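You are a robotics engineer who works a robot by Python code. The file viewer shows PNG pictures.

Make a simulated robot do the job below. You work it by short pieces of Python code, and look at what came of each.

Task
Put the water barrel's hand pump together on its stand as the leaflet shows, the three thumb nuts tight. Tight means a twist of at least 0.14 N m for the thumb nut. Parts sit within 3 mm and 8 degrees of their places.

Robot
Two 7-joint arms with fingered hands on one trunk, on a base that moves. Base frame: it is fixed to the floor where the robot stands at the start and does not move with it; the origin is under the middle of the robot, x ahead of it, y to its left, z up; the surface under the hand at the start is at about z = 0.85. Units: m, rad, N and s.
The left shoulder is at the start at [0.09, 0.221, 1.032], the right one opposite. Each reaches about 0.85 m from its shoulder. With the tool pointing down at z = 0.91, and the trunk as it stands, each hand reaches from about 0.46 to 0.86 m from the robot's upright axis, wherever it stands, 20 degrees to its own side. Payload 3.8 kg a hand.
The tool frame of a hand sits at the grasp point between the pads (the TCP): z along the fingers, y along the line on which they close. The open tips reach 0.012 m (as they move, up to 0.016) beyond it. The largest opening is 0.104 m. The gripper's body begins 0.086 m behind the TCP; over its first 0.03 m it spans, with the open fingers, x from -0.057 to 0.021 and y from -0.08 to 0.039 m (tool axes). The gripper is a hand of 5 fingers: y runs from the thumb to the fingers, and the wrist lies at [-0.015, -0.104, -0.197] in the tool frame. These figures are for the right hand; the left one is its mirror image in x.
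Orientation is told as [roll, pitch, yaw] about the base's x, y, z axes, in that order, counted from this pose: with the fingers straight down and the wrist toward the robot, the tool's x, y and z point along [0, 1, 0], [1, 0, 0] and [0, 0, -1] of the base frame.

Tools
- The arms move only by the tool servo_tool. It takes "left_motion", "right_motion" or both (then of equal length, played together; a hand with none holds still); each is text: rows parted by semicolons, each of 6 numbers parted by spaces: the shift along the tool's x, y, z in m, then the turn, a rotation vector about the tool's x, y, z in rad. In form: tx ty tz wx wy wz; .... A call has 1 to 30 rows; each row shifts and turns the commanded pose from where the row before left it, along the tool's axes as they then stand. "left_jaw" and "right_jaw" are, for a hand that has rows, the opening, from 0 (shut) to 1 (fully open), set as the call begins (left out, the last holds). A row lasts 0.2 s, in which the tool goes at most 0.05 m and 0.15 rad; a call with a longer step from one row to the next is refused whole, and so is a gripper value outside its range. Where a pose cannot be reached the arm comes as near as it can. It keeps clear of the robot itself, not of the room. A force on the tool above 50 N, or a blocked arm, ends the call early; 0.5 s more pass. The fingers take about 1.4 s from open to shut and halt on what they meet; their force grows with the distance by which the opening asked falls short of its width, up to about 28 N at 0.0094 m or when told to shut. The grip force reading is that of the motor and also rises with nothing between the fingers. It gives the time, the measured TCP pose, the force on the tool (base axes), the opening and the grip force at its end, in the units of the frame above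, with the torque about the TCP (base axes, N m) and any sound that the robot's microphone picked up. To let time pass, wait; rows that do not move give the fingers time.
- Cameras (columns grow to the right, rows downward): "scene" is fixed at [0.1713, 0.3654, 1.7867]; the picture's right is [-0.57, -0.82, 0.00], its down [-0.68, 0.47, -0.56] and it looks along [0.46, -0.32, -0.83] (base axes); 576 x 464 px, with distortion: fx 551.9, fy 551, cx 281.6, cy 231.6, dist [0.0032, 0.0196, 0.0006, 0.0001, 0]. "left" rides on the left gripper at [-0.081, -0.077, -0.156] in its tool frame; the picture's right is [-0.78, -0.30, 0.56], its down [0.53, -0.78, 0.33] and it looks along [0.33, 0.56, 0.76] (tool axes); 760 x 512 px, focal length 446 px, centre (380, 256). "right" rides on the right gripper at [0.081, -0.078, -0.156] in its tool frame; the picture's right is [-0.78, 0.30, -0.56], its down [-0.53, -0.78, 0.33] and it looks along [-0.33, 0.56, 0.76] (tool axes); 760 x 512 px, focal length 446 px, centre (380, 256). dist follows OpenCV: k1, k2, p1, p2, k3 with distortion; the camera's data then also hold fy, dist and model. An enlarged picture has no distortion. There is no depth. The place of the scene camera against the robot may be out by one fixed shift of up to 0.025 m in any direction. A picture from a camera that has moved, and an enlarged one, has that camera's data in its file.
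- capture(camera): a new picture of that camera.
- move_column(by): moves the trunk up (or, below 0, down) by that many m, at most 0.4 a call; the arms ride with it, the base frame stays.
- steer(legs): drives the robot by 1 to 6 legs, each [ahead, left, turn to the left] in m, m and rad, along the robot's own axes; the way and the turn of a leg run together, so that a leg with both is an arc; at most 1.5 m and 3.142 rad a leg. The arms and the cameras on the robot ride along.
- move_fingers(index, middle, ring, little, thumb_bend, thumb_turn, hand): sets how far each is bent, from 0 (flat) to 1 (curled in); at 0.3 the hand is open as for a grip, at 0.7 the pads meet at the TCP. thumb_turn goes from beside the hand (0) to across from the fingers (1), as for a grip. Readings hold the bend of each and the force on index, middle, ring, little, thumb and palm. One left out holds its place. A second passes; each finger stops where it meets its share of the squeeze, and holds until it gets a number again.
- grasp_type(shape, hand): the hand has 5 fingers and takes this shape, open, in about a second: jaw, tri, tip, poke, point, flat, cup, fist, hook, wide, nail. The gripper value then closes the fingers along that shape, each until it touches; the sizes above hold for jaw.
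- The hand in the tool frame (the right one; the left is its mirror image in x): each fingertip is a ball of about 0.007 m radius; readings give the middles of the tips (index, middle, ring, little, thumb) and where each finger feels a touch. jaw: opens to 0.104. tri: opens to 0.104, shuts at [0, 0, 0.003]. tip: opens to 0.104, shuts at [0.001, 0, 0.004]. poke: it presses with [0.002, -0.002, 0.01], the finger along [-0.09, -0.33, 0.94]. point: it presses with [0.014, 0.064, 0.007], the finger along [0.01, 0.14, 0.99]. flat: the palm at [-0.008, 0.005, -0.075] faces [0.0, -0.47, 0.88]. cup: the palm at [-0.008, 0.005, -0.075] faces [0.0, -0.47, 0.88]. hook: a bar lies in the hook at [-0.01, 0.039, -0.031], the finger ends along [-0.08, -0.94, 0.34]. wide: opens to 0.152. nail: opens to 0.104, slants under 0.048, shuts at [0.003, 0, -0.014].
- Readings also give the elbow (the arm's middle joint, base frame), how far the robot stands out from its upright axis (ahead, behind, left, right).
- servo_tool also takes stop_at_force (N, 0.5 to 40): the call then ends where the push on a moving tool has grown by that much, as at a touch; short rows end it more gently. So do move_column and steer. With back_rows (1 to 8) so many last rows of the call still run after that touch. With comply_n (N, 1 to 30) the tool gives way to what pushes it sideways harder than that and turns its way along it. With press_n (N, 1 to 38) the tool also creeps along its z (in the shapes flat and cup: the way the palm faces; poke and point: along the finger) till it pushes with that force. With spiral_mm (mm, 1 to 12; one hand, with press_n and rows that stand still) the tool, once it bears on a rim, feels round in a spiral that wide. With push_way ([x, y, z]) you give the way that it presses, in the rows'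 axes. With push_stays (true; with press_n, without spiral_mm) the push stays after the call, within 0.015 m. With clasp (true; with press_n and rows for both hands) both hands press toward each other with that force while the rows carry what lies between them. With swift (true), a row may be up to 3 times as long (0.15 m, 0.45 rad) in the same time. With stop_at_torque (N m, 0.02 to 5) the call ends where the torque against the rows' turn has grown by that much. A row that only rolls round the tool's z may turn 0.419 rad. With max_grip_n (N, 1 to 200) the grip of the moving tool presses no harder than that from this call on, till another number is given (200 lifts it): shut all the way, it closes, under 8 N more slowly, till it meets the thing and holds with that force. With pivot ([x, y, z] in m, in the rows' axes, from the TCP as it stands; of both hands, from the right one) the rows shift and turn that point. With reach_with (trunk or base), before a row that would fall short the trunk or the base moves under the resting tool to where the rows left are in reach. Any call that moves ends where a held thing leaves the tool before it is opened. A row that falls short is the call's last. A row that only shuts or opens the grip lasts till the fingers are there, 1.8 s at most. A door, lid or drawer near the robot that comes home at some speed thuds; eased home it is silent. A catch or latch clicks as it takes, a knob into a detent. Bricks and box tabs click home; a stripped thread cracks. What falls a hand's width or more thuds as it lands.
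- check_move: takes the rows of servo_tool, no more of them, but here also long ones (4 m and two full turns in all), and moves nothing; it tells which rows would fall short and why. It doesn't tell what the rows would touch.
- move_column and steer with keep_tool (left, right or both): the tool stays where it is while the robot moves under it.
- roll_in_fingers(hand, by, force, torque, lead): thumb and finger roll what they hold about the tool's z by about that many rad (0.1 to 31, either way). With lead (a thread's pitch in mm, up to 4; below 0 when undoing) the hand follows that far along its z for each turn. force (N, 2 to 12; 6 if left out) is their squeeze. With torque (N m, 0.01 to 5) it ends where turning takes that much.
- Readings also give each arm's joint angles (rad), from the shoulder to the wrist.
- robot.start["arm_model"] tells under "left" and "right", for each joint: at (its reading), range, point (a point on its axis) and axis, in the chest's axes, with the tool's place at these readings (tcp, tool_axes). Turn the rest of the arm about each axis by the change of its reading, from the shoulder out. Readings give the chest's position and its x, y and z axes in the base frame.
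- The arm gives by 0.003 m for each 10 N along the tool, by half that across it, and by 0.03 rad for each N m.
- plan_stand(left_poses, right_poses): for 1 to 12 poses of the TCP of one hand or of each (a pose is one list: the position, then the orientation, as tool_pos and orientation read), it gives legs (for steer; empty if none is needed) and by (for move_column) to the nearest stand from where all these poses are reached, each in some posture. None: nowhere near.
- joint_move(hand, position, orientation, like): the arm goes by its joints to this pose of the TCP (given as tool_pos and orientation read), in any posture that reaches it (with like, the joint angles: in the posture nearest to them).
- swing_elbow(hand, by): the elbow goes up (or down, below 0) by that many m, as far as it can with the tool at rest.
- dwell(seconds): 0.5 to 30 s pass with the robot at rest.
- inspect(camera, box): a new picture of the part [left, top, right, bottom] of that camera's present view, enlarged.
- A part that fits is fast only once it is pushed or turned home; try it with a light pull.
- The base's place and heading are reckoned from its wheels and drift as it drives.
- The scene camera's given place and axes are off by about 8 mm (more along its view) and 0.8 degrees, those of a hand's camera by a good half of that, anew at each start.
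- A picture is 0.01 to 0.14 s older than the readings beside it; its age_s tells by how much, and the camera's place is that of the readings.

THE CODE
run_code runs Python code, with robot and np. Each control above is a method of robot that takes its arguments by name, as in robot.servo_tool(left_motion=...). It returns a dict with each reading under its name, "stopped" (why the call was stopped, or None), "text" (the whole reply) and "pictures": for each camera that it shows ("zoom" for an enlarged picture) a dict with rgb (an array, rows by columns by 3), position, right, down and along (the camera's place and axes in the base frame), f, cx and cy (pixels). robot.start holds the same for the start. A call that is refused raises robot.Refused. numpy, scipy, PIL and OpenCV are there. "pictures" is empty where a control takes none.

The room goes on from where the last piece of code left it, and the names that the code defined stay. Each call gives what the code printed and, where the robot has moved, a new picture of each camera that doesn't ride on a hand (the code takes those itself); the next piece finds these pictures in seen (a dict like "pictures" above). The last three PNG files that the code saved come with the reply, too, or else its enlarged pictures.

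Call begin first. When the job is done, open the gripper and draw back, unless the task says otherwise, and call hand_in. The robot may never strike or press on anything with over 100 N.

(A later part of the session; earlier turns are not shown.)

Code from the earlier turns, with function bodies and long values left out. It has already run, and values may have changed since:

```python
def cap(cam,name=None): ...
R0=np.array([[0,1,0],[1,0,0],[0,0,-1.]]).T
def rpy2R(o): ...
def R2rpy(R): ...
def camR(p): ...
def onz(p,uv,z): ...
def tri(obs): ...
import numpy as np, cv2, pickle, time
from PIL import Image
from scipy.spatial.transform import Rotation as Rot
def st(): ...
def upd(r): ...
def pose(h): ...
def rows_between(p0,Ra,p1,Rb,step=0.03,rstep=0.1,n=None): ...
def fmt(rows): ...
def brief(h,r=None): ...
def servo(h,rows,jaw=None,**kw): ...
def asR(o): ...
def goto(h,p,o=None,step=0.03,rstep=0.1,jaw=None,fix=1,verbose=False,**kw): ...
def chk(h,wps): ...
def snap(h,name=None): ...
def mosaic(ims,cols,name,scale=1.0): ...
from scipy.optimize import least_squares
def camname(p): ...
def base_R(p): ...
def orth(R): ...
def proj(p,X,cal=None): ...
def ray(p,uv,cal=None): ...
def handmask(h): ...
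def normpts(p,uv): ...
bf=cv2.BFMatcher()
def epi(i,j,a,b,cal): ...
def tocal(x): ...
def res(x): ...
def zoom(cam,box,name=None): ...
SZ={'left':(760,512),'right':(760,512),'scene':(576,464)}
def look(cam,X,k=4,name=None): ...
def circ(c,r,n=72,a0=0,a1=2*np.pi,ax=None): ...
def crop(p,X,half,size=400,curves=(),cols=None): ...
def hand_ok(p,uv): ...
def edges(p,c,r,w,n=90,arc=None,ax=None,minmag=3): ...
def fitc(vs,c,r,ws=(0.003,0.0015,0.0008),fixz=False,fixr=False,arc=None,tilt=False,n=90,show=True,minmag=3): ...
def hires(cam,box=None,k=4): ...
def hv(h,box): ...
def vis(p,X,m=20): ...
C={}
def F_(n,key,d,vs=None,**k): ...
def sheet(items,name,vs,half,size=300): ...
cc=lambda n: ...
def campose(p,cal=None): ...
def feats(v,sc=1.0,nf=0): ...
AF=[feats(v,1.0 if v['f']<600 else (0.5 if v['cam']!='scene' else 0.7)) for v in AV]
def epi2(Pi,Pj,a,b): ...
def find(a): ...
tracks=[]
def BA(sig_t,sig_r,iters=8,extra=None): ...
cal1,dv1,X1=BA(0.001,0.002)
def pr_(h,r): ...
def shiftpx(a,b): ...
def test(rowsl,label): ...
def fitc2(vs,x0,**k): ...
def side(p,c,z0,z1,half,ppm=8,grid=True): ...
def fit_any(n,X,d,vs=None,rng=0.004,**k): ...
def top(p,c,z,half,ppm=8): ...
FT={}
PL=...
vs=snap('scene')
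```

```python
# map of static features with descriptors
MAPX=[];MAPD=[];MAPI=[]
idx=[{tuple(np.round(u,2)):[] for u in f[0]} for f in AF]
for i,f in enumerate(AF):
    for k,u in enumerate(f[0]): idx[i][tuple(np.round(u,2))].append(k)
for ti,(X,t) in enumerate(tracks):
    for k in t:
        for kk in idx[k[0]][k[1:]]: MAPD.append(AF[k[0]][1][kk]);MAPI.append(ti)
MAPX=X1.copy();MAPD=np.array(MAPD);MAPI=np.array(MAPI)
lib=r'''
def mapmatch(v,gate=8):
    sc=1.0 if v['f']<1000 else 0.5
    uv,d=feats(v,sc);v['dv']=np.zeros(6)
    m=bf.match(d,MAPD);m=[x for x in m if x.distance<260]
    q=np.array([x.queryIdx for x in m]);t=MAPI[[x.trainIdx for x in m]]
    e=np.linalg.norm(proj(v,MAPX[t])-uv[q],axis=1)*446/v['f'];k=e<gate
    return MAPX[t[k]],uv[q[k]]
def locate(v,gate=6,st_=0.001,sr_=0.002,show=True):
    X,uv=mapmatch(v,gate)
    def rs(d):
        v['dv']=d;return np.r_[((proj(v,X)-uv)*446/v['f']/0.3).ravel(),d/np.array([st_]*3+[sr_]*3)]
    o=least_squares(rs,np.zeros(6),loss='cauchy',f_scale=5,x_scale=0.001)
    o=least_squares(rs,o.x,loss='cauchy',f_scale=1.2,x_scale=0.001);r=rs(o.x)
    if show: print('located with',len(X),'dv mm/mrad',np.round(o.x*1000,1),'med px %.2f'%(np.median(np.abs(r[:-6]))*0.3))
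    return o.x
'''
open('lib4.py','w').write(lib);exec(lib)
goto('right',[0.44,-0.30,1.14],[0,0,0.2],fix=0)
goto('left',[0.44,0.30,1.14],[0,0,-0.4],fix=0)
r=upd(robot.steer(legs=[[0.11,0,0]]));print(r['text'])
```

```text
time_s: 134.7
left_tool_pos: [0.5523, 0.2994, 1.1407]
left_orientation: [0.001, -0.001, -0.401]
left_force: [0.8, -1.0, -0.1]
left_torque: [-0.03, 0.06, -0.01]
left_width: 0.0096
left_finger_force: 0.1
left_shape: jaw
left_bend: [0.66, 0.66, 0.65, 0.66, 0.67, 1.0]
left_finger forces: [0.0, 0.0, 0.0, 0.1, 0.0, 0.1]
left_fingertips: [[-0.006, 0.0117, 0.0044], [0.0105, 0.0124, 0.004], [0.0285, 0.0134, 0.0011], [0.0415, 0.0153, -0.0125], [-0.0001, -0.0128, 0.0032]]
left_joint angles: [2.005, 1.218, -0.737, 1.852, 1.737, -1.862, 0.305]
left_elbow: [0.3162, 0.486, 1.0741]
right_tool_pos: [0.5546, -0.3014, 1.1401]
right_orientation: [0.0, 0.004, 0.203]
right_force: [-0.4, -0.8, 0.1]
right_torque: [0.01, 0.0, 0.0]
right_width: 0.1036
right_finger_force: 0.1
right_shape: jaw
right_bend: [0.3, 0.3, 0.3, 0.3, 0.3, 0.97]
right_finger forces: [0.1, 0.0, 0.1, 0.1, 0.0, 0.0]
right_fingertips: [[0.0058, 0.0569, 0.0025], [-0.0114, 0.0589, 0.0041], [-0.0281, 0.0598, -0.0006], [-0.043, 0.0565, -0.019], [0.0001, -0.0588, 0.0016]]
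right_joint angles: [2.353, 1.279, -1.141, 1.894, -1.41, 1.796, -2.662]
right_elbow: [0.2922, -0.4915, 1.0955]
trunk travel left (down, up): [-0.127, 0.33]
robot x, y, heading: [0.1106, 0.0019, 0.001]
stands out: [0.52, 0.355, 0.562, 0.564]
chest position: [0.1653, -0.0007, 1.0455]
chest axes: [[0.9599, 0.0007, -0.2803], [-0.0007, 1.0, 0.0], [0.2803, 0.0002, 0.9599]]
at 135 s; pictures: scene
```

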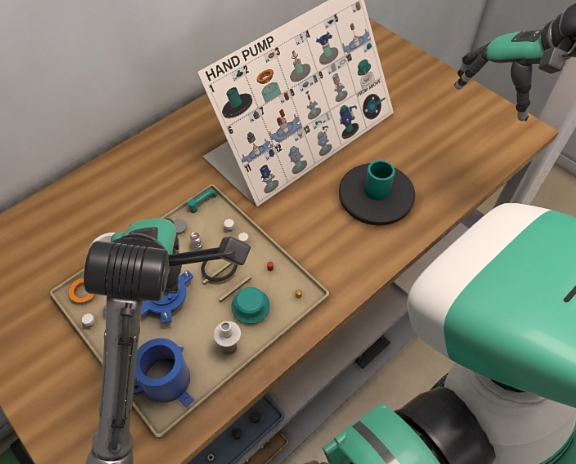

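```python
lib=r'''
CMD={}
def cmd_reset(h): CMD[h]=list(pose(h))
def cmd_blend(h,k=0.3):
    p,R=pose(h);pc,Rc=CMD[h]
    CMD[h]=[pc+k*(p-pc),Rc@Rot.from_rotvec(k*Rot.from_matrix(Rc.T@R).as_rotvec()).as_matrix()]
def sounds(r):
    for k in r:
        if 'sound' in k or 'hear' in k: print('SOUND',k,r[k])
KNOWN=set(robot.start.keys())|{"left joints allow a turn about the tool's z of","right joints allow a turn about the tool's z of"}
def extra(r):
    for k in r:
        if k not in KNOWN and 'mean' not in k and 'touch' not in k: print('  >>',k,':',r[k])
def servo(h,rows,jaw=None,blend=0.0,**kw):
    a={h+'_motion':fmt(rows)}
    if jaw is not None: a[h+'_jaw']=float(jaw)
    a.update(kw)
    r=upd(robot.servo_tool(**a));extra(r)
    if r['stopped'] or any(k in kw for k in ('press_n','comply_n','pivot')): cmd_reset(h)
    else:
        p,R=CMD[h]
        for w in rows: p=p+R@np.array(w[:3]);R=R@Rot.from_rotvec(w[3:]).as_matrix()
        CMD[h]=[p,R]
        if np.linalg.norm(p-pose(h)[0])>0.008: print('OFF COMMAND',np.round((pose(h)[0]-p)*1000,1));cmd_reset(h)
        elif blend: cmd_blend(h,blend)
    return r
def goto(h,p,o=None,step=0.03,rstep=0.1,jaw=None,verbose=False,blend=0.35,fix=0,**kw):
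    p=np.array(p,float);p0,Ra=CMD[h];Rb=Ra if o is None else asR(o)
    rows=rows_between(p0,Ra,p,Rb,step,rstep)
    for i in range(0,len(rows),30):
        r=servo(h,rows[i:i+30],jaw=jaw,blend=blend,**kw)
        if r['stopped']: print('STOP',r['stopped']); print(brief(h)); return r
    if verbose: print(brief(h))
    return r
def rel(h,d,step=0.01,n=None,**kw):
    p0,Ra=CMD[h];return servo(h,rows_between(p0,Ra,p0+np.array(d,float),Ra,step,n=n),**kw)
def wait(s=0.5):
    r=upd(robot.dwell(seconds=s));extra(r);return r
def shape(h,s):
    r=upd(robot.grasp_type(shape=s,hand=h));extra(r);return r
def jaw(h,w,n=1,**kw): return servo(h,[np.zeros(6)]*n,jaw=float(np.clip(w/0.104,0,1)),**kw)
def tips(h):
    p,R=pose(h);return p+np.array(st()[h+'_fingertips'])@R.T
'''
open('lib5.py','w').write(lib);exec(lib)
cmd_reset('left');cmd_reset('right')
LV=[]
def locview(h):
    wait();v=snap(h);d=locate(v,gate=10,st_=0.003,sr_=0.004);LV.append(v)
    o1,R1=campose(v);v['dv']=np.zeros(6);o0,R0_=campose(v);v['dv']=d
    X=o0+R0_[:,2]*0.4;X1_=o1+R1[:,2]*0.4
    print(h,'shift of point 0.4 ahead',np.round((X1_-X)*1000,1),'of camera',np.round((o1-o0)*1000,1),'rot',np.round(Rot.from_matrix(R1@R0_.T).as_rotvec()*1000,1))
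locview('left');locview('right')
for p,o in [([0.58,0.2,1.13],[0,0,-0.7]),([0.60,0.12,1.13],[0,0,-0.4]),([0.62,0.05,1.13],[0,0,-0.6]),([0.58,0.30,1.13],[0,0,-0.6])]:
    goto('left',p,o,verbose=True);locview('left')
for p,o in [([0.6,-0.2,1.14],[0,0,0.3]),([0.6,-0.12,1.14],[0,0,0.0]),([0.62,-0.25,1.14],[0,0,0.1])]:
    goto('right',p,o,verbose=True);locview('right')
```

```text
located with 109 dv mm/mrad [-0.4  2.7 -1.2 -1.4 -0.9 -2.5] med px 0.31
left shift of point 0.4 ahead [-2.   2.9  0.2] of camera [-2.   2.3  0.2] rot [-0.4 -0.1  3. ]
located with 252 dv mm/mrad [-1.3 -1.  -0.9  2.5 -0.7 -1.8] med px 0.15
right shift of point 0.4 ahead [0.  2.7 0.5] of camera [-0.5  1.8  0.3] rot [ 0.5 -0.9  3. ]
left pos [0.5787 0.1998 1.1303] rpy [ 0.004  0.003 -0.694] F [-0.5, -0.1, -0.7] T [0.01, 0.01, 0.01] w 0.0096 grip 0.1 ff [0.1, 0.0, 0.0, 0.0, 0.0, 0.0] stop=None
located with 253 dv mm/mrad [ 1.1  0.4 -1.8 -3.  -0.3 -1.3] med px 0.21
left shift of point 0.4 ahead [-2.2  1.2  0.3] of camera [-2.   0.1  0.6] rot [1.5 1.1 2.7]
left pos [0.5992 0.1194 1.1315] rpy [-0.001 -0.004 -0.4  ] F [0.3, 0.0, 0.0] T [-0.02, 0.04, 0.01] w 0.0096 grip 0.0 ff [0.0, 0.1, 0.0, 0.1, 0.0, 0.0] stop=None
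located with 258 dv mm/mrad [ 1.1  3.  -1.1  0.4 -3.2 -2.5] med px 0.20
left shift of point 0.4 ahead [-2.1  2.3  0. ] of camera [-2.9  1.6 -0.8] rot [-0.2 -3.1  2.8]
left pos [0.6212 0.0494 1.1297] rpy [-0.001 -0.001 -0.597] F [0.2, 0.7, 0.0] T [0.04, 0.02, 0.04] w 0.0096 grip 0.1 ff [0.1, 0.0, 0.0, 0.0, 0.1, 0.0] stop=None
located with 308 dv mm/mrad [ 0.1  1.8 -1.3  0.5 -2.2 -0.5] med px 0.17
left shift of point 0.4 ahead [-0.9  1.8  0.9] of camera [-1.6  1.6  0.4] rot [ 0.1 -2.1  0.9]
left pos [0.5826 0.3021 1.1263] rpy [-0.001 -0.001 -0.597] F [-0.5, 0.9, -0.5] T [0.04, 0.02, 0.0] w 0.0096 grip 0.1 ff [0.0, 0.0, 0.0, 0.0, 0.0, 0.0] stop=None
located with 144 dv mm/mrad [ 3.2  1.4 -1.7  0.4 -4.  -1.3] med px 0.32
left shift of point 0.4 ahead [-2.6  0.4 -0. ] of camera [-3.8 -0.2 -1. ] rot [ 0.2 -3.7  2.2]
right pos [ 0.5997 -0.1974  1.1391] rpy [ 0.    -0.001  0.298] F [0.8, 0.1, 0.3] T [-0.01, 0.0, -0.02] w 0.1036 grip 0.1 ff [0.1, 0.0, 0.0, 0.0, 0.1, 0.1] stop=None
located with 305 dv mm/mrad [-0.7 -0.9 -1.2  0.9  0.4 -2.2] med px 0.13
right shift of point 0.4 ahead [-0.3  1.5  1. ] of camera [-0.6  1.3  0.8] rot [-1.1 -0.5  2. ]
right pos [ 0.5999 -0.1188  1.141 ] rpy [-0.003 -0.001 -0.004] F [-0.4, 0.2, -0.5] T [0.0, 0.01, 0.02] w 0.1036 grip 0.1 ff [0.0, 0.0, 0.0, 0.0, 0.0, 0.0] stop=None
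located with 354 dv mm/mrad [-2.   0.1 -1.2  1.9  0.2 -1.4] med px 0.17
right shift of point 0.4 ahead [-0.7  2.3  0.1] of camera [-1.3  2.  -0.2] rot [-0.4 -1.2  2.1]
right pos [ 0.6196 -0.251   1.1408] rpy [0.007 0.002 0.101] F [0.4, 0.2, 0.4] T [-0.04, 0.03, 0.01] w 0.1036 grip 0.1 ff [0.0, 0.1, 0.1, 0.0, 0.1, 0.0] stop=None
located with 303 dv mm/mrad [-2.8 -0.7 -0.9  1.9  1.1 -1.5] med px 0.14
right shift of point 0.4 ahead [-0.4  2.9 -0.1] of camera [-1.1  2.8 -0.6] rot [-1.  -1.7  1.8]
at 149 s; pictures: scene
```

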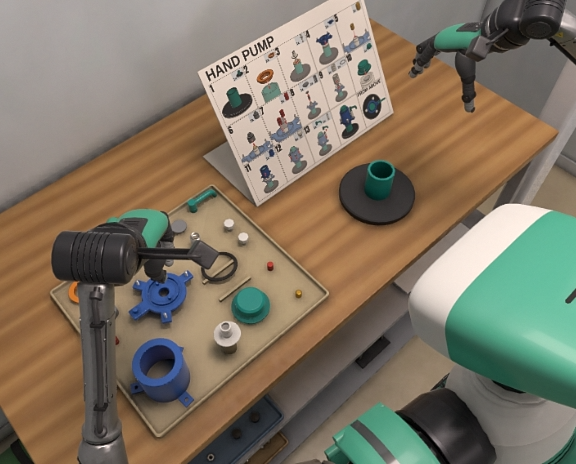

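```python
lib=r'''
W_R=Rot.from_rotvec([0,0,0.0023]).as_matrix();W_t=np.array([-0.0012,0.0004,0.0])
def pose(h):
    r=st(); return W_R@np.array(r[h+'_tool_pos'],float)+W_t, W_R@rpy2R(r[h+'_orientation'])
def fixp(p,cam):
    p=dict(p);p['cam']=cam
    if cam!='scene':
        p['position']=W_R@np.array(p['position'])+W_t
        for k in ('right','down','along'): p[k]=W_R@np.array(p[k])
        p['tp'],p['tR']=pose(cam)
        if cam in DV and np.linalg.norm(DV[cam][0]-p['position'])<0.0006: p['dv']=DV[cam][1].copy()
    return p
DV={}
def keepdv(v): DV[v['cam']]=(v['position'].copy(),v['dv'].copy())
def snap(h,name=None):
    p=fixp(robot.capture(camera=h)['pictures'][h],h)
    if name: Image.fromarray(p['rgb']).save(name)
    return p
def zoom(cam,box,name=None):
    p=fixp(robot.inspect(camera=cam,box=[int(round(b)) for b in box])['pictures']['zoom'],cam)
    if name: Image.fromarray(p['rgb']).save(name)
    return p
def virt(cam):
    """camera data without taking a picture"""
    if cam=='scene': return dict(robot.start['pictures']['scene'],cam='scene')
    p,R=pose(cam);o,Rc=MOUNT[cam]
    Rw=R@Rc
    return dict(position=p+R@o,right=Rw[:,0],down=Rw[:,1],along=Rw[:,2],f=446.1,cx=380.,cy=256.,cam=cam)
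def look(cam,X,k=4,name=None):
    W,H=SZ[cam]
    u,v=proj(virt(cam),X)[0];tw,th=W/k,H/k
    x0=int(np.clip(u-tw/2,0,W-tw));y0=int(np.clip(v-th/2,0,H-th))
    return zoom(cam,[x0,y0,x0+int(tw),y0+int(th)],name)
def ya(yaw,alpha=0,roll=0):
    """yaw about z, then fingers lifted by alpha about tool x, then roll about tool y"""
    return Rot.from_rotvec([0,0,yaw]).as_matrix()@R0@Rot.from_rotvec([-alpha,0,0]).as_matrix()@Rot.from_rotvec([0,roll,0]).as_matrix()
def chk(h,wps):
    p0,Ra=CMD[h];rows=[]
    for p,o in wps:
        p=np.array(p,float);Rb=asR(o);rows+=rows_between(p0,Ra,p,Rb,n=1);p0,Ra=p,Rb
    return robot.check_move(**{h+'_motion':fmt(rows)})['text'].split('\n')[0]
'''
open('lib6.py','w').write(lib)
MOUNT={}
for h in ('left','right'):
    vs_=[v for v in LV if v['cam']==h]
    o=np.mean([v['tR'].T@(v['position']-v['tp']) for v in vs_],0);Rc=orth(np.mean([v['tR'].T@camR(v) for v in vs_],0));MOUNT[h]=(o,Rc);print(h,o,Rc.T)
exec(lib);cmd_reset('left');cmd_reset('right')
ST=np.array([0.6577,-0.1849])
print(ya(0,0.7)[:,2])
def obs_pose(target,yaw,alpha,dist=0.28,px=(150,150),roll=0,h='right'):
    o,Rc=MOUNT[h];d=Rc@np.array([(px[0]-380)/446,(px[1]-256)/446,1]);d/=np.linalg.norm(d)
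    R=ya(yaw,alpha,roll);p=np.array(target)-R@(o+dist*d)
    return p,R,p+R@o
for yaw in (0.7,0.9,1.1,1.3):
    p,R,o=obs_pose([*ST,0.96],yaw,0.7)
    print(yaw,p,o,chk('right',[([0.66,-0.36,1.12],ya(0.3,0.4)),(p+[0,0,0.1],R),(p,R)]))
```

```text
left [-0.0814 -0.0782 -0.1558] [[-0.7757 -0.2966  0.557 ]
 [ 0.5355 -0.7764  0.3324]
 [ 0.3338  0.5561  0.7611]]
right [ 0.0817 -0.0771 -0.1567] [[-0.7761  0.2955 -0.557 ]
 [-0.5344 -0.7771  0.3324]
 [-0.3346  0.5557  0.7611]]
[ 0.6442  0.     -0.7648]
0.7 [ 0.6628 -0.3487  0.9781] [ 0.4879 -0.3893  1.0483] right hand would fall short: row 2, 3 (row 2: joint 7 at its end (1 is at the shoulder); short by 0.044 m and 0.506 rad; another posture of the arm reaches the last pose; with reach_with the robot looks for a place from which the rows are in reach)
0.9 [ 0.6953 -0.3444  0.9781] [ 0.5319 -0.4189  1.0483] right hand would fall short: row 2, 3 (row 2: joint 7 at its end (1 is at the shoulder); short by 0.058 m and 0.681 rad; another posture of the arm reaches the last pose; with reach_with the robot looks for a place from which the rows are in reach)
1.1 [ 0.7262 -0.3338  0.9781] [ 0.5809 -0.4393  1.0483] right hand would fall short: row 2, 3 (row 2: joint 7 at its end (1 is at the shoulder); short by 0.083 m and 0.855 rad; another posture of the arm reaches the last pose; with reach_with the robot looks for a place from which the rows are in reach)
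1.3 [ 0.7544 -0.3172  0.9781] [ 0.6329 -0.4495  1.0483] right hand would fall short: row 2, 3 (row 2: joint 7 at its end (1 is at the shoulder); short by 0.112 m and 1.047 rad; another posture of the arm reaches the last pose; with reach_with the robot looks for a place from which the rows are in reach)
at 149 s; pictures: scene
```

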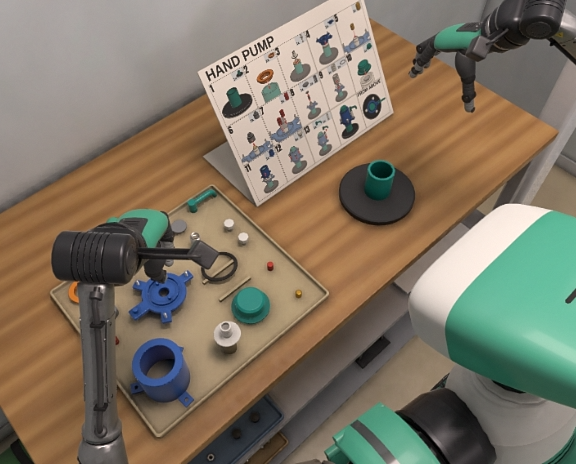

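```python
lib=r'''
AM=robot.start['arm_model']
def fk(h,q,all=False):
    m=AM[h];R=np.eye(3);t=np.zeros(3);pts=[]
    for i in range(7):
        a=np.array(m['axis'][i]);a/=np.linalg.norm(a);p=np.array(m['point'][i]);pts.append(R@p+t)
        Ri=Rot.from_rotvec(a*(q[i]-m['at'][i])).as_matrix()
        t=t+R@(p-Ri@p);R=R@Ri
    r=st();Cp=np.array(r['chest position']);CR=orth(np.array(r['chest axes']).T)
    P=Cp+CR@(R@np.array(m['tcp'])+t);Rt=CR@R@orth(np.array(m['tool_axes']).T)
    if all: return P,Rt,Cp+np.array(pts)@CR.T
    return P,Rt
def ik(h,p,R,q0,wq=0.002):
    lo,hi=np.array(AM[h]['range']).T;q0=np.clip(q0,lo+0.02,hi-0.02)
    def rs(q):
        P,Rt=fk(h,q);return np.r_[P-p,0.3*Rot.from_matrix(Rt@R.T).as_rotvec(),wq*(q-q0)]
    o=least_squares(rs,q0,bounds=(lo+0.01,hi-0.01));return o.x,np.linalg.norm(o.fun[:6])
def jmove(h,p,R,like=None):
    pr=W_R.T@(np.array(p)-W_t);o=R2rpy(W_R.T@asR(R))
    kw={} if like is None else {'like':[float(x) for x in like]}
    r=upd(robot.joint_move(hand=h,position=[float(x) for x in pr],orientation=[float(x) for x in o],**kw));extra(r)
    if r['stopped']: print('STOP',r['stopped']);cmd_reset(h)
    else: CMD[h]=[np.array(p,float),asR(R)];cmd_blend(h,0.2)
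    return r
'''
open('lib7.py','w').write(lib);exec(lib)
for h in ('left','right'):
    P,Rt=fk(h,st()[h+'_joint angles']);print(P,st()[h+'_tool_pos'],R2rpy(Rt),st()[h+'_orientation'])
q=np.array(st()['right_joint angles']);print(q)
for yaw in (0.9,1.15):
    p,R,o=obs_pose([*ST,0.96],yaw,0.7)
    for q0 in (np.r_[q[:4],1.5,-1.5,-0.5],np.r_[1.5,0.8,-0.8,1.5,1.5,-1.2,-0.5],np.r_[q[:6],2.5]):
        s,e=ik('right',p+[0,0,0.12],R,q0);s2,e2=ik('right',p,R,s);print(yaw,s,round(e,4),s2,round(e2,4),'elbow',fk('right',s2,True)[2][3],'wrist',fk('right',s2,True)[2][5])
```

```text
[0.5824 0.3006 1.1262] [0.5822, 0.3007, 1.1251] [ 0.0015 -0.0025 -0.5985] [-0.001, -0.001, -0.597]
[ 0.6192 -0.2513  1.1412] [0.6194, -0.2509, 1.1408] [ 0.0045 -0.0001  0.1018] [0.005, 0.002, 0.101]
[ 2.349  1.047 -1.237  1.761 -1.555  1.745 -2.512]
0.9 [ 1.9407  1.4049 -1.2436  1.4724  2.5406 -1.0362 -0.9095] 0.0 [ 1.7421  1.5047 -1.378   1.5833  2.7655 -0.8721 -1.2639] 0.0 elbow [ 0.2503 -0.5119  1.035 ] wrist [ 0.5784 -0.5159  1.0617]
0.9 [ 1.1779  1.0937 -0.1272  1.4723  2.0298 -1.2909 -0.6709] 0.0 [ 0.7029  1.0119  0.1291  1.5833  2.0184 -1.2    -0.862 ] 0.0 elbow [ 0.2903 -0.4721  0.9084] wrist [ 0.5785 -0.5159  1.0617]
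0.9 [ 1.9511  1.4052 -1.2557  1.472  -0.5983  1.0353  2.2304] 0.0 [ 1.7531  1.5047 -1.3898  1.583  -0.3749  0.8719  1.8768] 0.0 elbow [ 0.2503 -0.5119  1.0352] wrist [ 0.5785 -0.5159  1.0616]
1.15 [ 1.7511  1.0202 -0.8493  1.0145  2.3853 -1.4319 -1.0198] 0.0 [ 1.4398  1.1191 -0.8478  1.1528  2.5189 -1.2918 -1.2491] 0.0 elbow [ 0.3445 -0.4755  0.9934] wrist [ 0.6628 -0.5252  1.0617]
1.15 [ 1.563   0.8611 -0.3701  1.0146  2.0404 -1.5706 -0.916 ] 0.0 [ 1.1896  0.9076 -0.2766  1.1528  2.1147 -1.4554 -1.0954] 0.0 elbow [ 0.3658 -0.4476  0.9425] wrist [ 0.6628 -0.5252  1.0617]
1.15 [ 1.7647  1.0258 -0.8762  1.0138 -0.7397  1.4265  2.1155] 0.0 [ 1.4577  1.1254 -0.8785  1.1523 -0.6055  1.2866  1.8847] 0.0 elbow [ 0.344  -0.4761  0.9958] wrist [ 0.6629 -0.5253  1.0616]
at 149 s; pictures: none, as the robot has not moved
```

```python
pA=np.array([0.58,-0.36,1.28]);RA=ya(0.1,0.35)
qa,e=ik('right',pA,RA,q);print(qa,e,chk('right',[(pA,RA)]))
pB=np.array([0.66,-0.34,1.22]);RB=ya(1.0,0.75)
for q0 in ([1.9,1.2,-1.0,1.3,2.3,-1.3,-0.8],[1.9,1.2,-1.0,1.3,-0.8,1.3,2.3]):
    qb,e=ik('right',pB,RB,np.array(q0));print(qb,e)
    for t in np.linspace(0,1,9):
        P,Rt,pts=fk('right',qa+t*(qb-qa),True);print(round(t,2),P,'cam',P+Rt@MOUNT['right'][0],'z',Rt[:,2])
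```

```text
[ 2.5483  1.1647 -1.0897  1.5741 -1.6101  1.7448 -2.8117] 8.747334479745285e-06 every row is in reach
[ 1.9985  1.2239 -0.9135  1.268   2.3966 -1.3259 -0.6899] 2.383394684068704e-06
0.0 [ 0.58 -0.36  1.28] cam [ 0.4463 -0.2913  1.4008] z [ 0.3412  0.0342 -0.9394]
0.12 [ 0.5696 -0.2477  1.3336] cam [ 0.4322 -0.3064  1.4555] z [ 0.228   0.6709 -0.7056]
0.25 [ 0.5244 -0.2134  1.4405] cam [ 0.4416 -0.3768  1.5008] z [-0.1254  0.9875 -0.0959]
0.38 [ 0.5129 -0.2848  1.5467] cam [ 0.4943 -0.4695  1.4943] z [-0.3347  0.7046  0.6257]
0.5 [ 0.5719 -0.412   1.5802] cam [ 0.5678 -0.5254  1.4243] z [-0.1182  0.0211  0.9928]
0.62 [ 0.6742 -0.5047  1.5116] cam [ 0.6143 -0.5132  1.3285] z [ 0.4181 -0.5219  0.7436]
0.75 [ 0.7511 -0.5032  1.3814] cam [ 0.6054 -0.4587  1.2632] z [ 0.8603 -0.5042  0.0754]
0.88 [ 0.7475 -0.4234  1.2669] cam [ 0.5551 -0.4194  1.2546] z [ 0.8487  0.0134 -0.5287]
1.0 [ 0.66 -0.34  1.22] cam [ 0.503  -0.4332  1.2821] z [ 0.3683  0.5736 -0.7317]
[ 2.0087  1.2262 -0.9285  1.2676 -0.7388  1.3234  2.4487] 3.2862144147806e-06
0.0 [ 0.58 -0.36  1.28] cam [ 0.4463 -0.2913  1.4008] z [ 0.3412  0.0342 -0.9394]
0.12 [ 0.5977 -0.329   1.2821] cam [ 0.496  -0.3202  1.4458] z [ 0.2955  0.5189 -0.8021]
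0.25 [ 0.6199 -0.315   1.2936] cam [ 0.5463 -0.3849  1.4576] z [ 0.3605  0.82   -0.4446]
0.38 [ 0.6452 -0.32    1.3007] cam [ 0.5831 -0.4572  1.4211] z [ 0.5417  0.8379 -0.067 ]
0.5 [ 0.6683 -0.3365  1.2928] cam [ 0.5934 -0.5054  1.3479] z [0.7734 0.6229 0.1179]
0.62 [ 0.6823 -0.3523  1.2693] cam [ 0.5742 -0.5119  1.2714] z [0.9381 0.3463 0.0097]
0.75 [ 0.6832 -0.3575  1.2401] cam [ 0.5376 -0.4834  1.2281] z [ 0.9275  0.2024 -0.3145]
0.88 [ 0.673  -0.3508  1.22  ] cam [ 0.5065 -0.4468  1.2357] z [ 0.7114  0.2943 -0.6383]
1.0 [ 0.66 -0.34  1.22] cam [ 0.503  -0.4332  1.2821] z [ 0.3683  0.5736 -0.7317]
at 149 s; pictures: scene
```

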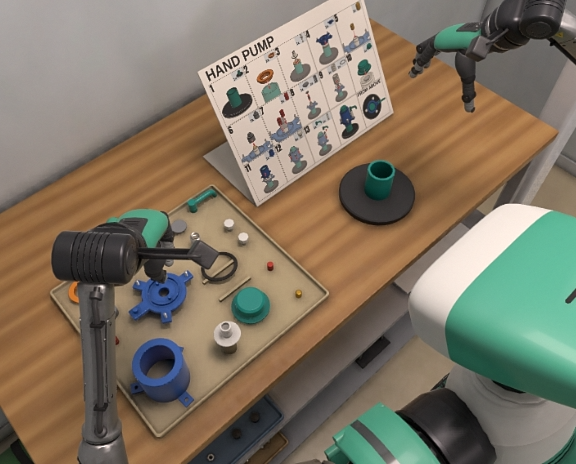

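```python
goto('right',pA,RA,verbose=True)
shape('right','fist')
r=jmove('right',pB,RB,like=qb);print(brief('right'),r['right_joint angles'])
pO,RO,o=obs_pose([*ST,0.965],1.1,0.72,dist=0.28)
t=chk('right',[(pO+[0,0,0.1],RO),(pO,RO)]);print(pO,t)
if t.startswith('every') and not r['stopped']:
    goto('right',pO+[0,0,0.1],RO,verbose=True)
    r=goto('right',pO,RO,step=0.015,verbose=True,stop_at_force=8)
    print(r['right_joint angles'],r['right_elbow']);wait()
    v=snap('right','a.png')
```

```text
right pos [ 0.5776 -0.3605  1.2813] rpy [-0.004 -0.354  0.1  ] F [-0.5, 0.2, -0.2] T [0.0, -0.01, 0.03] w 0.1036 grip 0.0 ff [0.0, 0.0, 0.1, 0.0, 0.1, 0.0] stop=None
Traceback (most recent call last):
  File "code37", line 4, in <module>
    r=jmove('right',pB,RB,like=qb);print(brief('right'),r['right_joint angles'])
Refused: it found no way there; nothing moved
at 153 s; pictures: scene
```

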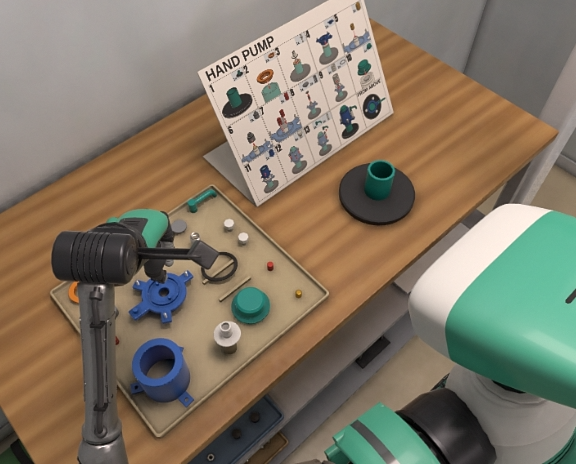

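```python
qa=np.array(st()['right_joint angles']);print(qa)
q1=np.array([2.0,1.1,-1.0,1.5,-1.2,0.25,-2.8]);q2=np.array([2.0,1.1,-1.0,1.5,1.94,-0.25,0.34]);qb1,e=ik('right',pB,RB,np.array([1.9,1.2,-1.0,1.3,2.3,-1.3,-0.8]))
for a,b in ((qa,q1),(q1,q2),(q2,qb1)):
    for t in np.linspace(0,1,5):
        P,Rt,pts=fk('right',a+t*(b-a),True);print(round(t,2),P,'cam',P+Rt@MOUNT['right'][0],'z',Rt[:,2])
    print()
```

```text
[ 2.519  1.166 -1.045  1.583 -1.625  1.759 -2.812]
0.0 [ 0.5771 -0.3618  1.2804] cam [ 0.4429 -0.2924  1.4002] z [ 0.3467  0.0312 -0.9375]
0.25 [ 0.6406 -0.308   1.2964] cam [ 0.4774 -0.2857  1.3967] z [ 0.4849  0.2662 -0.8331]
0.5 [ 0.6873 -0.2662  1.3197] cam [ 0.5089 -0.2869  1.3901] z [ 0.5634  0.5106 -0.6495]
0.75 [ 0.7228 -0.2488  1.3465] cam [ 0.5388 -0.2972  1.3779] z [ 0.6017  0.6984 -0.3876]
1.0 [ 0.7527 -0.2627  1.3677] cam [ 0.5677 -0.316   1.3573] z [ 0.6282  0.7745 -0.0741]

0.0 [ 0.7527 -0.2627  1.3677] cam [ 0.5677 -0.316   1.3573] z [ 0.6282  0.7745 -0.0741]
0.25 [ 0.7117 -0.292   1.4444] cam [ 0.6111 -0.4436  1.3805] z [0.0957 0.6541 0.7503]
0.5 [ 0.7476 -0.3598  1.4423] cam [ 0.6919 -0.4324  1.2725] z [ 0.4373 -0.2175  0.8726]
0.75 [ 0.7861 -0.3372  1.3799] cam [ 0.6455 -0.307   1.2515] z [ 0.9879 -0.105   0.1141]
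1.0 [ 0.7529 -0.2629  1.3676] cam [ 0.5678 -0.3158  1.3571] z [ 0.6298  0.7732 -0.0751]

0.0 [ 0.7529 -0.2629  1.3676] cam [ 0.5678 -0.3158  1.3571] z [ 0.6298  0.7732 -0.0751]
0.25 [ 0.7549 -0.2833  1.322 ] cam [ 0.57   -0.3341  1.3425] z [ 0.614   0.7238 -0.315 ]
0.5 [ 0.7373 -0.3018  1.2803] cam [ 0.5581 -0.3588  1.3233] z [ 0.5395  0.6708 -0.5089]
0.75 [ 0.704 -0.32   1.246] cam [ 0.5341 -0.3915  1.3027] z [ 0.4467  0.6181 -0.6468]
1.0 [ 0.66 -0.34  1.22] cam [ 0.503  -0.4332  1.2821] z [ 0.3683  0.5736 -0.7317]
at 153 s; pictures: none, as the robot has not moved
```

```python
for qq in (q1,q2,qb1):
    P,Rt=fk('right',qq);r=jmove('right',W_R@P+W_t,W_R@Rt,like=qq);print(brief('right'),r['right_joint angles'])
    if r['stopped']: break
pO,RO,o=obs_pose([*ST,0.965],1.1,0.72,dist=0.28)
t=chk('right',[(pO+[0,0,0.1],RO),(pO,RO)]);print(pO,t)
if t.startswith('every') and not r['stopped']:
    goto('right',pO+[0,0,0.1],RO,verbose=True)
    r=goto('right',pO,RO,step=0.015,verbose=True,stop_at_force=8)
    print(r['right_joint angles'],r['right_elbow']);wait()
    v=snap('right','a.png')
```

```text
Traceback (most recent call last):
  File "code39", line 3, in <module>
    P,Rt=fk('right',qq);r=jmove('right',W_R@P+W_t,W_R@Rt,like=qq);print(brief('right'),r['right_joint angles'])
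                          ~~~~~^^^^^^^^^^^^^^^^^^^^^^^^^^^^^^^^^^
Refused: it found no way there; nothing moved
at 153 s; pictures: scene
```

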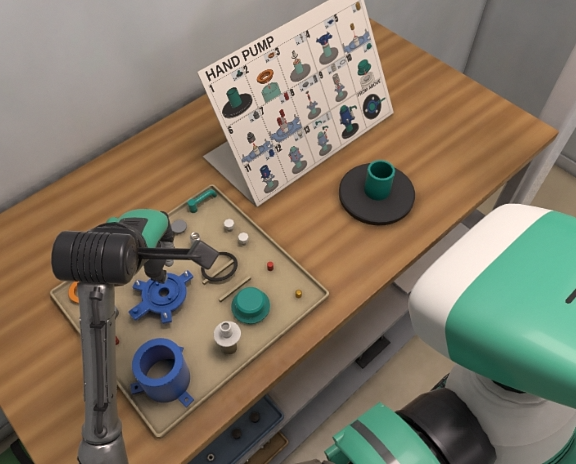

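```python
shape('right','jaw')
for qq in (q1,q2,qb1):
    P,Rt=fk('right',qq)
    try:
        r=jmove('right',W_R@P+W_t,W_R@Rt,like=qq);print(brief('right'),r['right_joint angles'])
    except robot.Refused as e:
        print('refused',e);print(chk('right',[(W_R@P+W_t,W_R@Rt)]));break
```

```text
refused it found no way there; nothing moved
every row is in reach
at 154 s; pictures: scene
```

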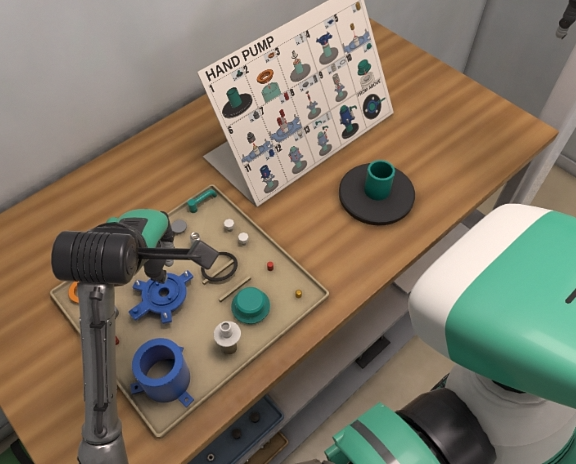

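```python
P,Rt=fk('right',q1);r=goto('right',W_R@P+W_t,W_R@Rt,verbose=True);print(r['right_joint angles'])
for qq in (q2,qb1):
    P,Rt=fk('right',qq)
    try:
        r=jmove('right',W_R@P+W_t,W_R@Rt,like=qq);print(brief('right'),r['right_joint angles'])
    except robot.Refused as e:
        print('refused',e);print(chk('right',[(W_R@P+W_t,W_R@Rt)]));break
```

```text
right pos [ 0.7527 -0.2651  1.3662] rpy [ 1.438 -1.011 -0.568] F [-0.3, -0.9, -0.2] T [0.01, 0.0, 0.02] w 0.0991 grip 0.2 ff [0.0, 0.0, 0.0, 0.0, 0.0, 0.2] stop=None
[1.991, 1.098, -0.974, 1.497, -1.208, 0.26, -2.801]
right pos [ 0.7545 -0.262   1.3605] rpy [ 1.421 -1.003 -0.555] F [0.3, -0.2, 0.1] T [0.03, 0.01, 0.01] w 0.0991 grip 0.1 ff [0.0, 0.1, 0.0, 0.0, 0.1, 0.0] stop=None [2.042, 1.115, -1.056, 1.506, 1.983, -0.236, 0.323]
right pos [ 0.6641 -0.3388  1.2107] rpy [ 0.006 -0.747  0.996] F [-0.5, -0.3, -0.3] T [-0.03, -0.01, 0.03] w 0.0992 grip 0.1 ff [0.1, 0.0, 0.0, 0.0, 0.0, 0.0] stop=None [1.937, 1.213, -0.841, 1.272, 2.368, -1.335, -0.684]
at 164 s; pictures: scene
```

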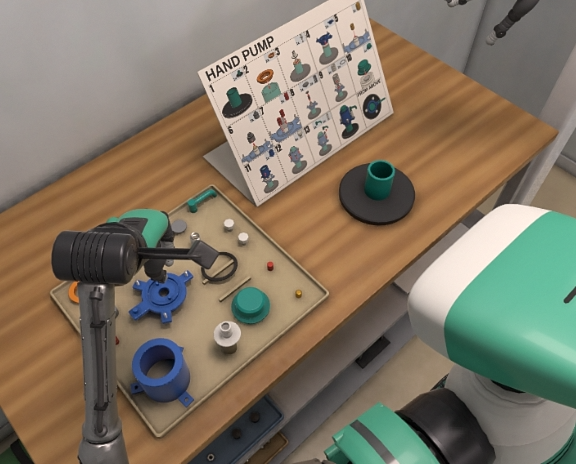

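```python
shape('right','fist');wait();cmd_reset('right')
pO,RO,o=obs_pose([*ST,0.965],1.1,0.72,dist=0.28)
t=chk('right',[(pO+[0,0,0.1],RO),(pO,RO)]);print(pO,t)
if t.startswith('every'):
    goto('right',pO+[0,0,0.1],RO,verbose=True)
    r=goto('right',pO,RO,step=0.015,verbose=True,stop_at_force=8)
    print(r['right_joint angles'],r['right_elbow']);wait()
    v=snap('right','a.png')
```

```text
[ 0.7261 -0.3341  0.9811] every row is in reach
right pos [ 0.7248 -0.3369  1.0803] rpy [ 0.004 -0.729  1.093] F [0.6, -0.4, 0.0] T [0.0, 0.02, 0.0] w 0.0000 grip 0.0 ff [0.1, 0.0, 0.0, 0.1, 0.0, 0.0] stop=None
right pos [ 0.7281 -0.3374  0.9807] rpy [ 0.005 -0.72   1.09 ] F [-0.3, -0.7, -1.0] T [0.01, 0.04, -0.01] w 0.0000 grip 0.1 ff [0.0, 0.0, 0.0, 0.0, 0.0, 0.0] stop=None
[1.407, 1.194, -0.862, 1.229, 2.578, -1.21, -1.251] [0.3272, -0.4846, 0.9958]
at 172 s; pictures: scene, a.png
```

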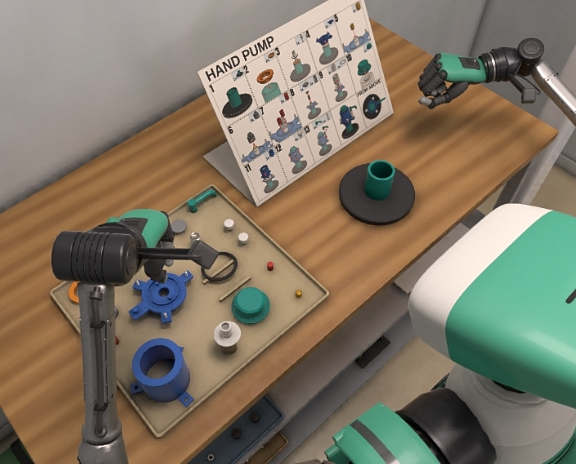

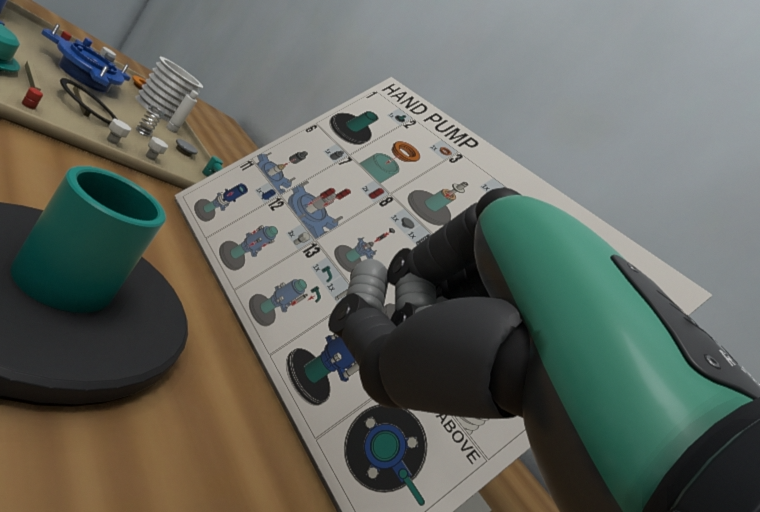

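```python
lib=r'''
def hires(cam,box=None,k=4):
    W,H=SZ[cam]
    if box is None: box=[0,0,W,H]
    tw,th=W//k,H//k;ov=8 if cam=='scene' else 0
    x0,y0,x1,y1=[int(round(b)) for b in box]
    x0,y0,x1,y1=max(x0,0),max(y0,0),min(x1,W),min(y1,H)
    nx=max(1,int(np.ceil((x1-x0-ov)/(tw-ov))));ny=max(1,int(np.ceil((y1-y0-ov)/(th-ov))))
    bw=nx*(tw-ov)+ov;bh=ny*(th-ov)+ov
    x0=int(np.clip((x0+x1)/2-bw/2,0,max(0,W-bw)));y0=int(np.clip((y0+y1)/2-bh/2,0,max(0,H-bh)))
    out=np.zeros((bh*k,bw*k,3),np.uint8);p0=None
    for j in range(ny):
        for i in range(nx):
            bx=min(x0+i*(tw-ov),W-tw);by=min(y0+j*(th-ov),H-th)
            z=zoom(cam,[bx,by,bx+tw,by+th]);im=z['rgb']
            if p0 is None: p0=dict(z)
            s=p0['f']/z['f']
            M=np.array([[s,0,p0['cx']-0.5-s*(z['cx']-0.5)],[0,s,p0['cy']-0.5-s*(z['cy']-0.5)]])
            w=cv2.warpAffine(im,M,(out.shape[1],out.shape[0]),flags=cv2.INTER_CUBIC,borderMode=cv2.BORDER_REPLICATE)
            m=cv2.warpAffine(np.ones(im.shape[:2],np.uint8),M,(out.shape[1],out.shape[0]),flags=cv2.INTER_NEAREST)>0
            out[m]=w[m]
    p0['rgb']=out
    return p0
def around(cam,X,half,k=4):
    """stitched zoom that covers a ball of radius half round X"""
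    v=virt(cam);g=np.array([[1,0,0],[-1,0,0],[0,1,0],[0,-1,0],[0,0,1],[0,0,-1.]])*half+np.array(X)
    uv=proj(v,g);return hires(cam,[*uv.min(0),*uv.max(0)],k)
def upright(p,X,half,size=600,curves=(),hv=None,cols=None,rad=1.0):
    """picture re-aimed at X with world z up; half width in m"""
    o,R=campose(p);a=np.array(X)-o;d=np.linalg.norm(a);a/=d
    rt=np.cross(a,[0,0,1.]);rt/=np.linalg.norm(rt);dn=np.cross(a,rt)
    W=size;H=int(size*(hv or half)/half);f=W/2/half*d
    uu,vv=np.meshgrid(np.arange(W)+.5-W/2,np.arange(H)+.5-H/2)
    P=o+d*(a+uu.reshape(-1,1)/f*rt+vv.reshape(-1,1)/f*dn)
    uv=proj(p,P).reshape(H,W,2).astype(np.float32);im=cv2.remap(p['rgb'],uv[...,0],uv[...,1],cv2.INTER_CUBIC)
    cols=cols or [(255,0,0),(0,255,0),(255,255,0),(255,0,255),(0,255,255),(255,128,0)]
    for k,Cv in enumerate(curves):
        Y=np.atleast_2d(Cv)-o;q=np.c_[Y@rt,Y@dn]/(Y@a)[:,None]*f+[W/2-.5,H/2-.5]
        for b in q:
            if abs(b).max()<5000: cv2.circle(im,(int(round(b[0]*16)),int(round(b[1]*16))),int(14*rad),cols[k%len(cols)],-1,cv2.LINE_AA,4)
    return im
def locate_c(v,circles,ws=(0.003,0.0015,0.0008),pts=None,st_=0.001,sr_=0.002,show=True,d0=None):
    """correct the view's pose from known circles [(x,y,z,r,tx,ty), arc] and optional map points"""
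    d=np.zeros(6) if d0 is None else np.array(d0);n=72
    for w in ws:
      for it in range(2):
        v['dv']=d;E=[]
        for c,arc in circles:
            e=edges(v,c[:3],c[3],w,n,arc,c[4:6] if len(c)>4 else None)
            if e is not None: E.append((circ(c[:3],c[3],n,ax=c[4:6] if len(c)>4 else None),e))
        def rs(x,split=False):
            v['dv']=x;L=[((proj(v,P[e[0]])-e[1])*e[2]).sum(1)*e[3]*1000/max(0.15,w*1000/6) for P,e in E]
            if split: return L
            if pts is not None: L.append(((proj(pts[0],pts[1]) if False else proj(dict(pts[0],dv=x),pts[1]))-pts[2]).ravel()*446/pts[0]['f']/0.4)
            return np.r_[np.concatenate(L),x/np.array([st_]*3+[sr_]*3)]
        d=least_squares(rs,d,loss='cauchy',f_scale=1.0,x_scale=0.001).x
    L=rs(d,True);v['dv']=d
    if show: print(v['cam'],'dv',np.round(d*1000,1),'res mm',' '.join('%.2f(%d)'%(np.median(np.abs(l))*0.15,len(l)) for l in L))
    return d
'''
open('lib8.py','w').write(lib);exec(lib)
vf=snap('right');X,uv=mapmatch(vf,6);print(len(X));d=locate(vf,6)
v=hires('right',[0,140,200,410],k=3)
v['dv']=d
cs=[cc('stand_i'),cc('stand_o'),cc('stand_base')]
a=upright(v,[*ST,0.90],0.09,900,cs)
locate_c(v,[(C['stand_i'],None),(C['stand_o'],('far',0.0)),(C['stand_base'],('far',0.0))],pts=(vf,X,uv))
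mosaic([a,upright(v,[*ST,0.90],0.09,900,cs)],2,'a.png')
```

```text
159
located with 159 dv mm/mrad [ 0.  -0.6 -0.1  0.6 -0.2  0.7] med px 0.50
right dv [ 0.8 -0.6 -0.8  0.5 -1.8  1.3] res mm 0.13(72) 0.36(36) 0.46(15)
at 172 s; pictures: a.png
```

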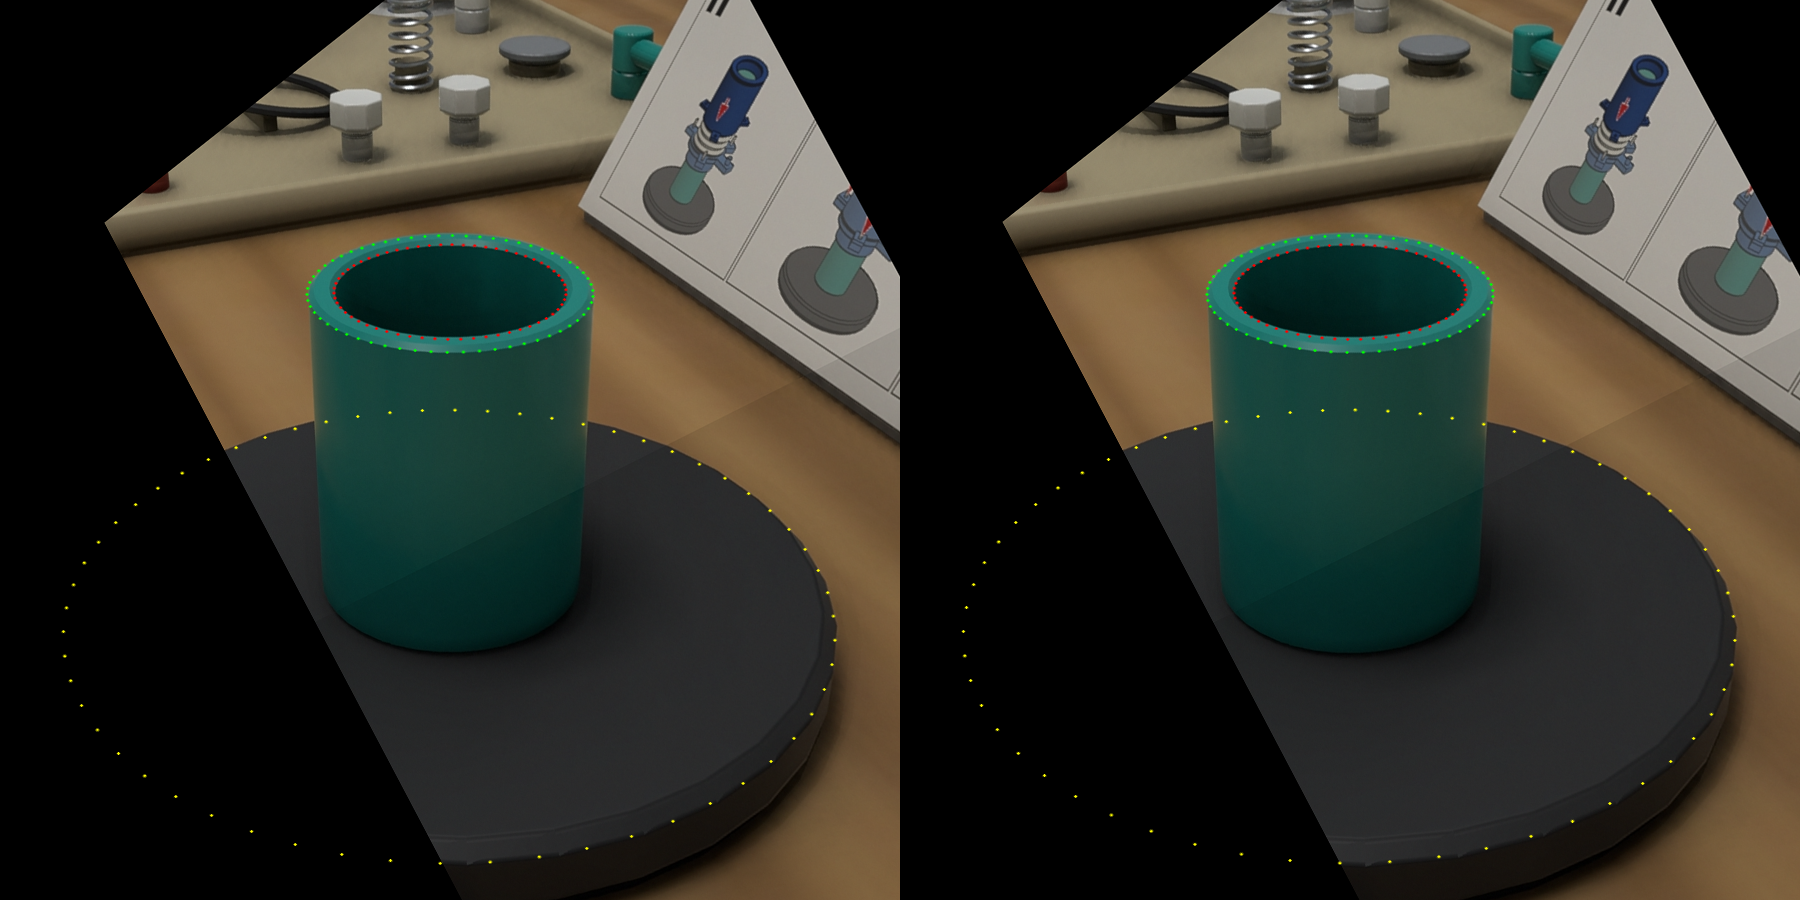

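```python
keepdv(v)
vt=hires('right',[0,0,240,190],k=6)
Image.fromarray(upright(vt,[0.72,0.24,0.885],0.17,1900,hv=0.075)).save('a.png')
ims=[side(vt,C[n],0.85,0.905,0.025,7) for n in ('spring_top','disc','nutB','redA_top','spout_top')]
mosaic(ims,5,'b.png')
mosaic([side(vt,C['base_hole'],0.85,0.91,0.08,6),side(vt,C['oring_o'],0.85,0.91,0.05,6)],2,'c.png')
```

```text
at 172 s; pictures: a.png, b.png, c.png
```

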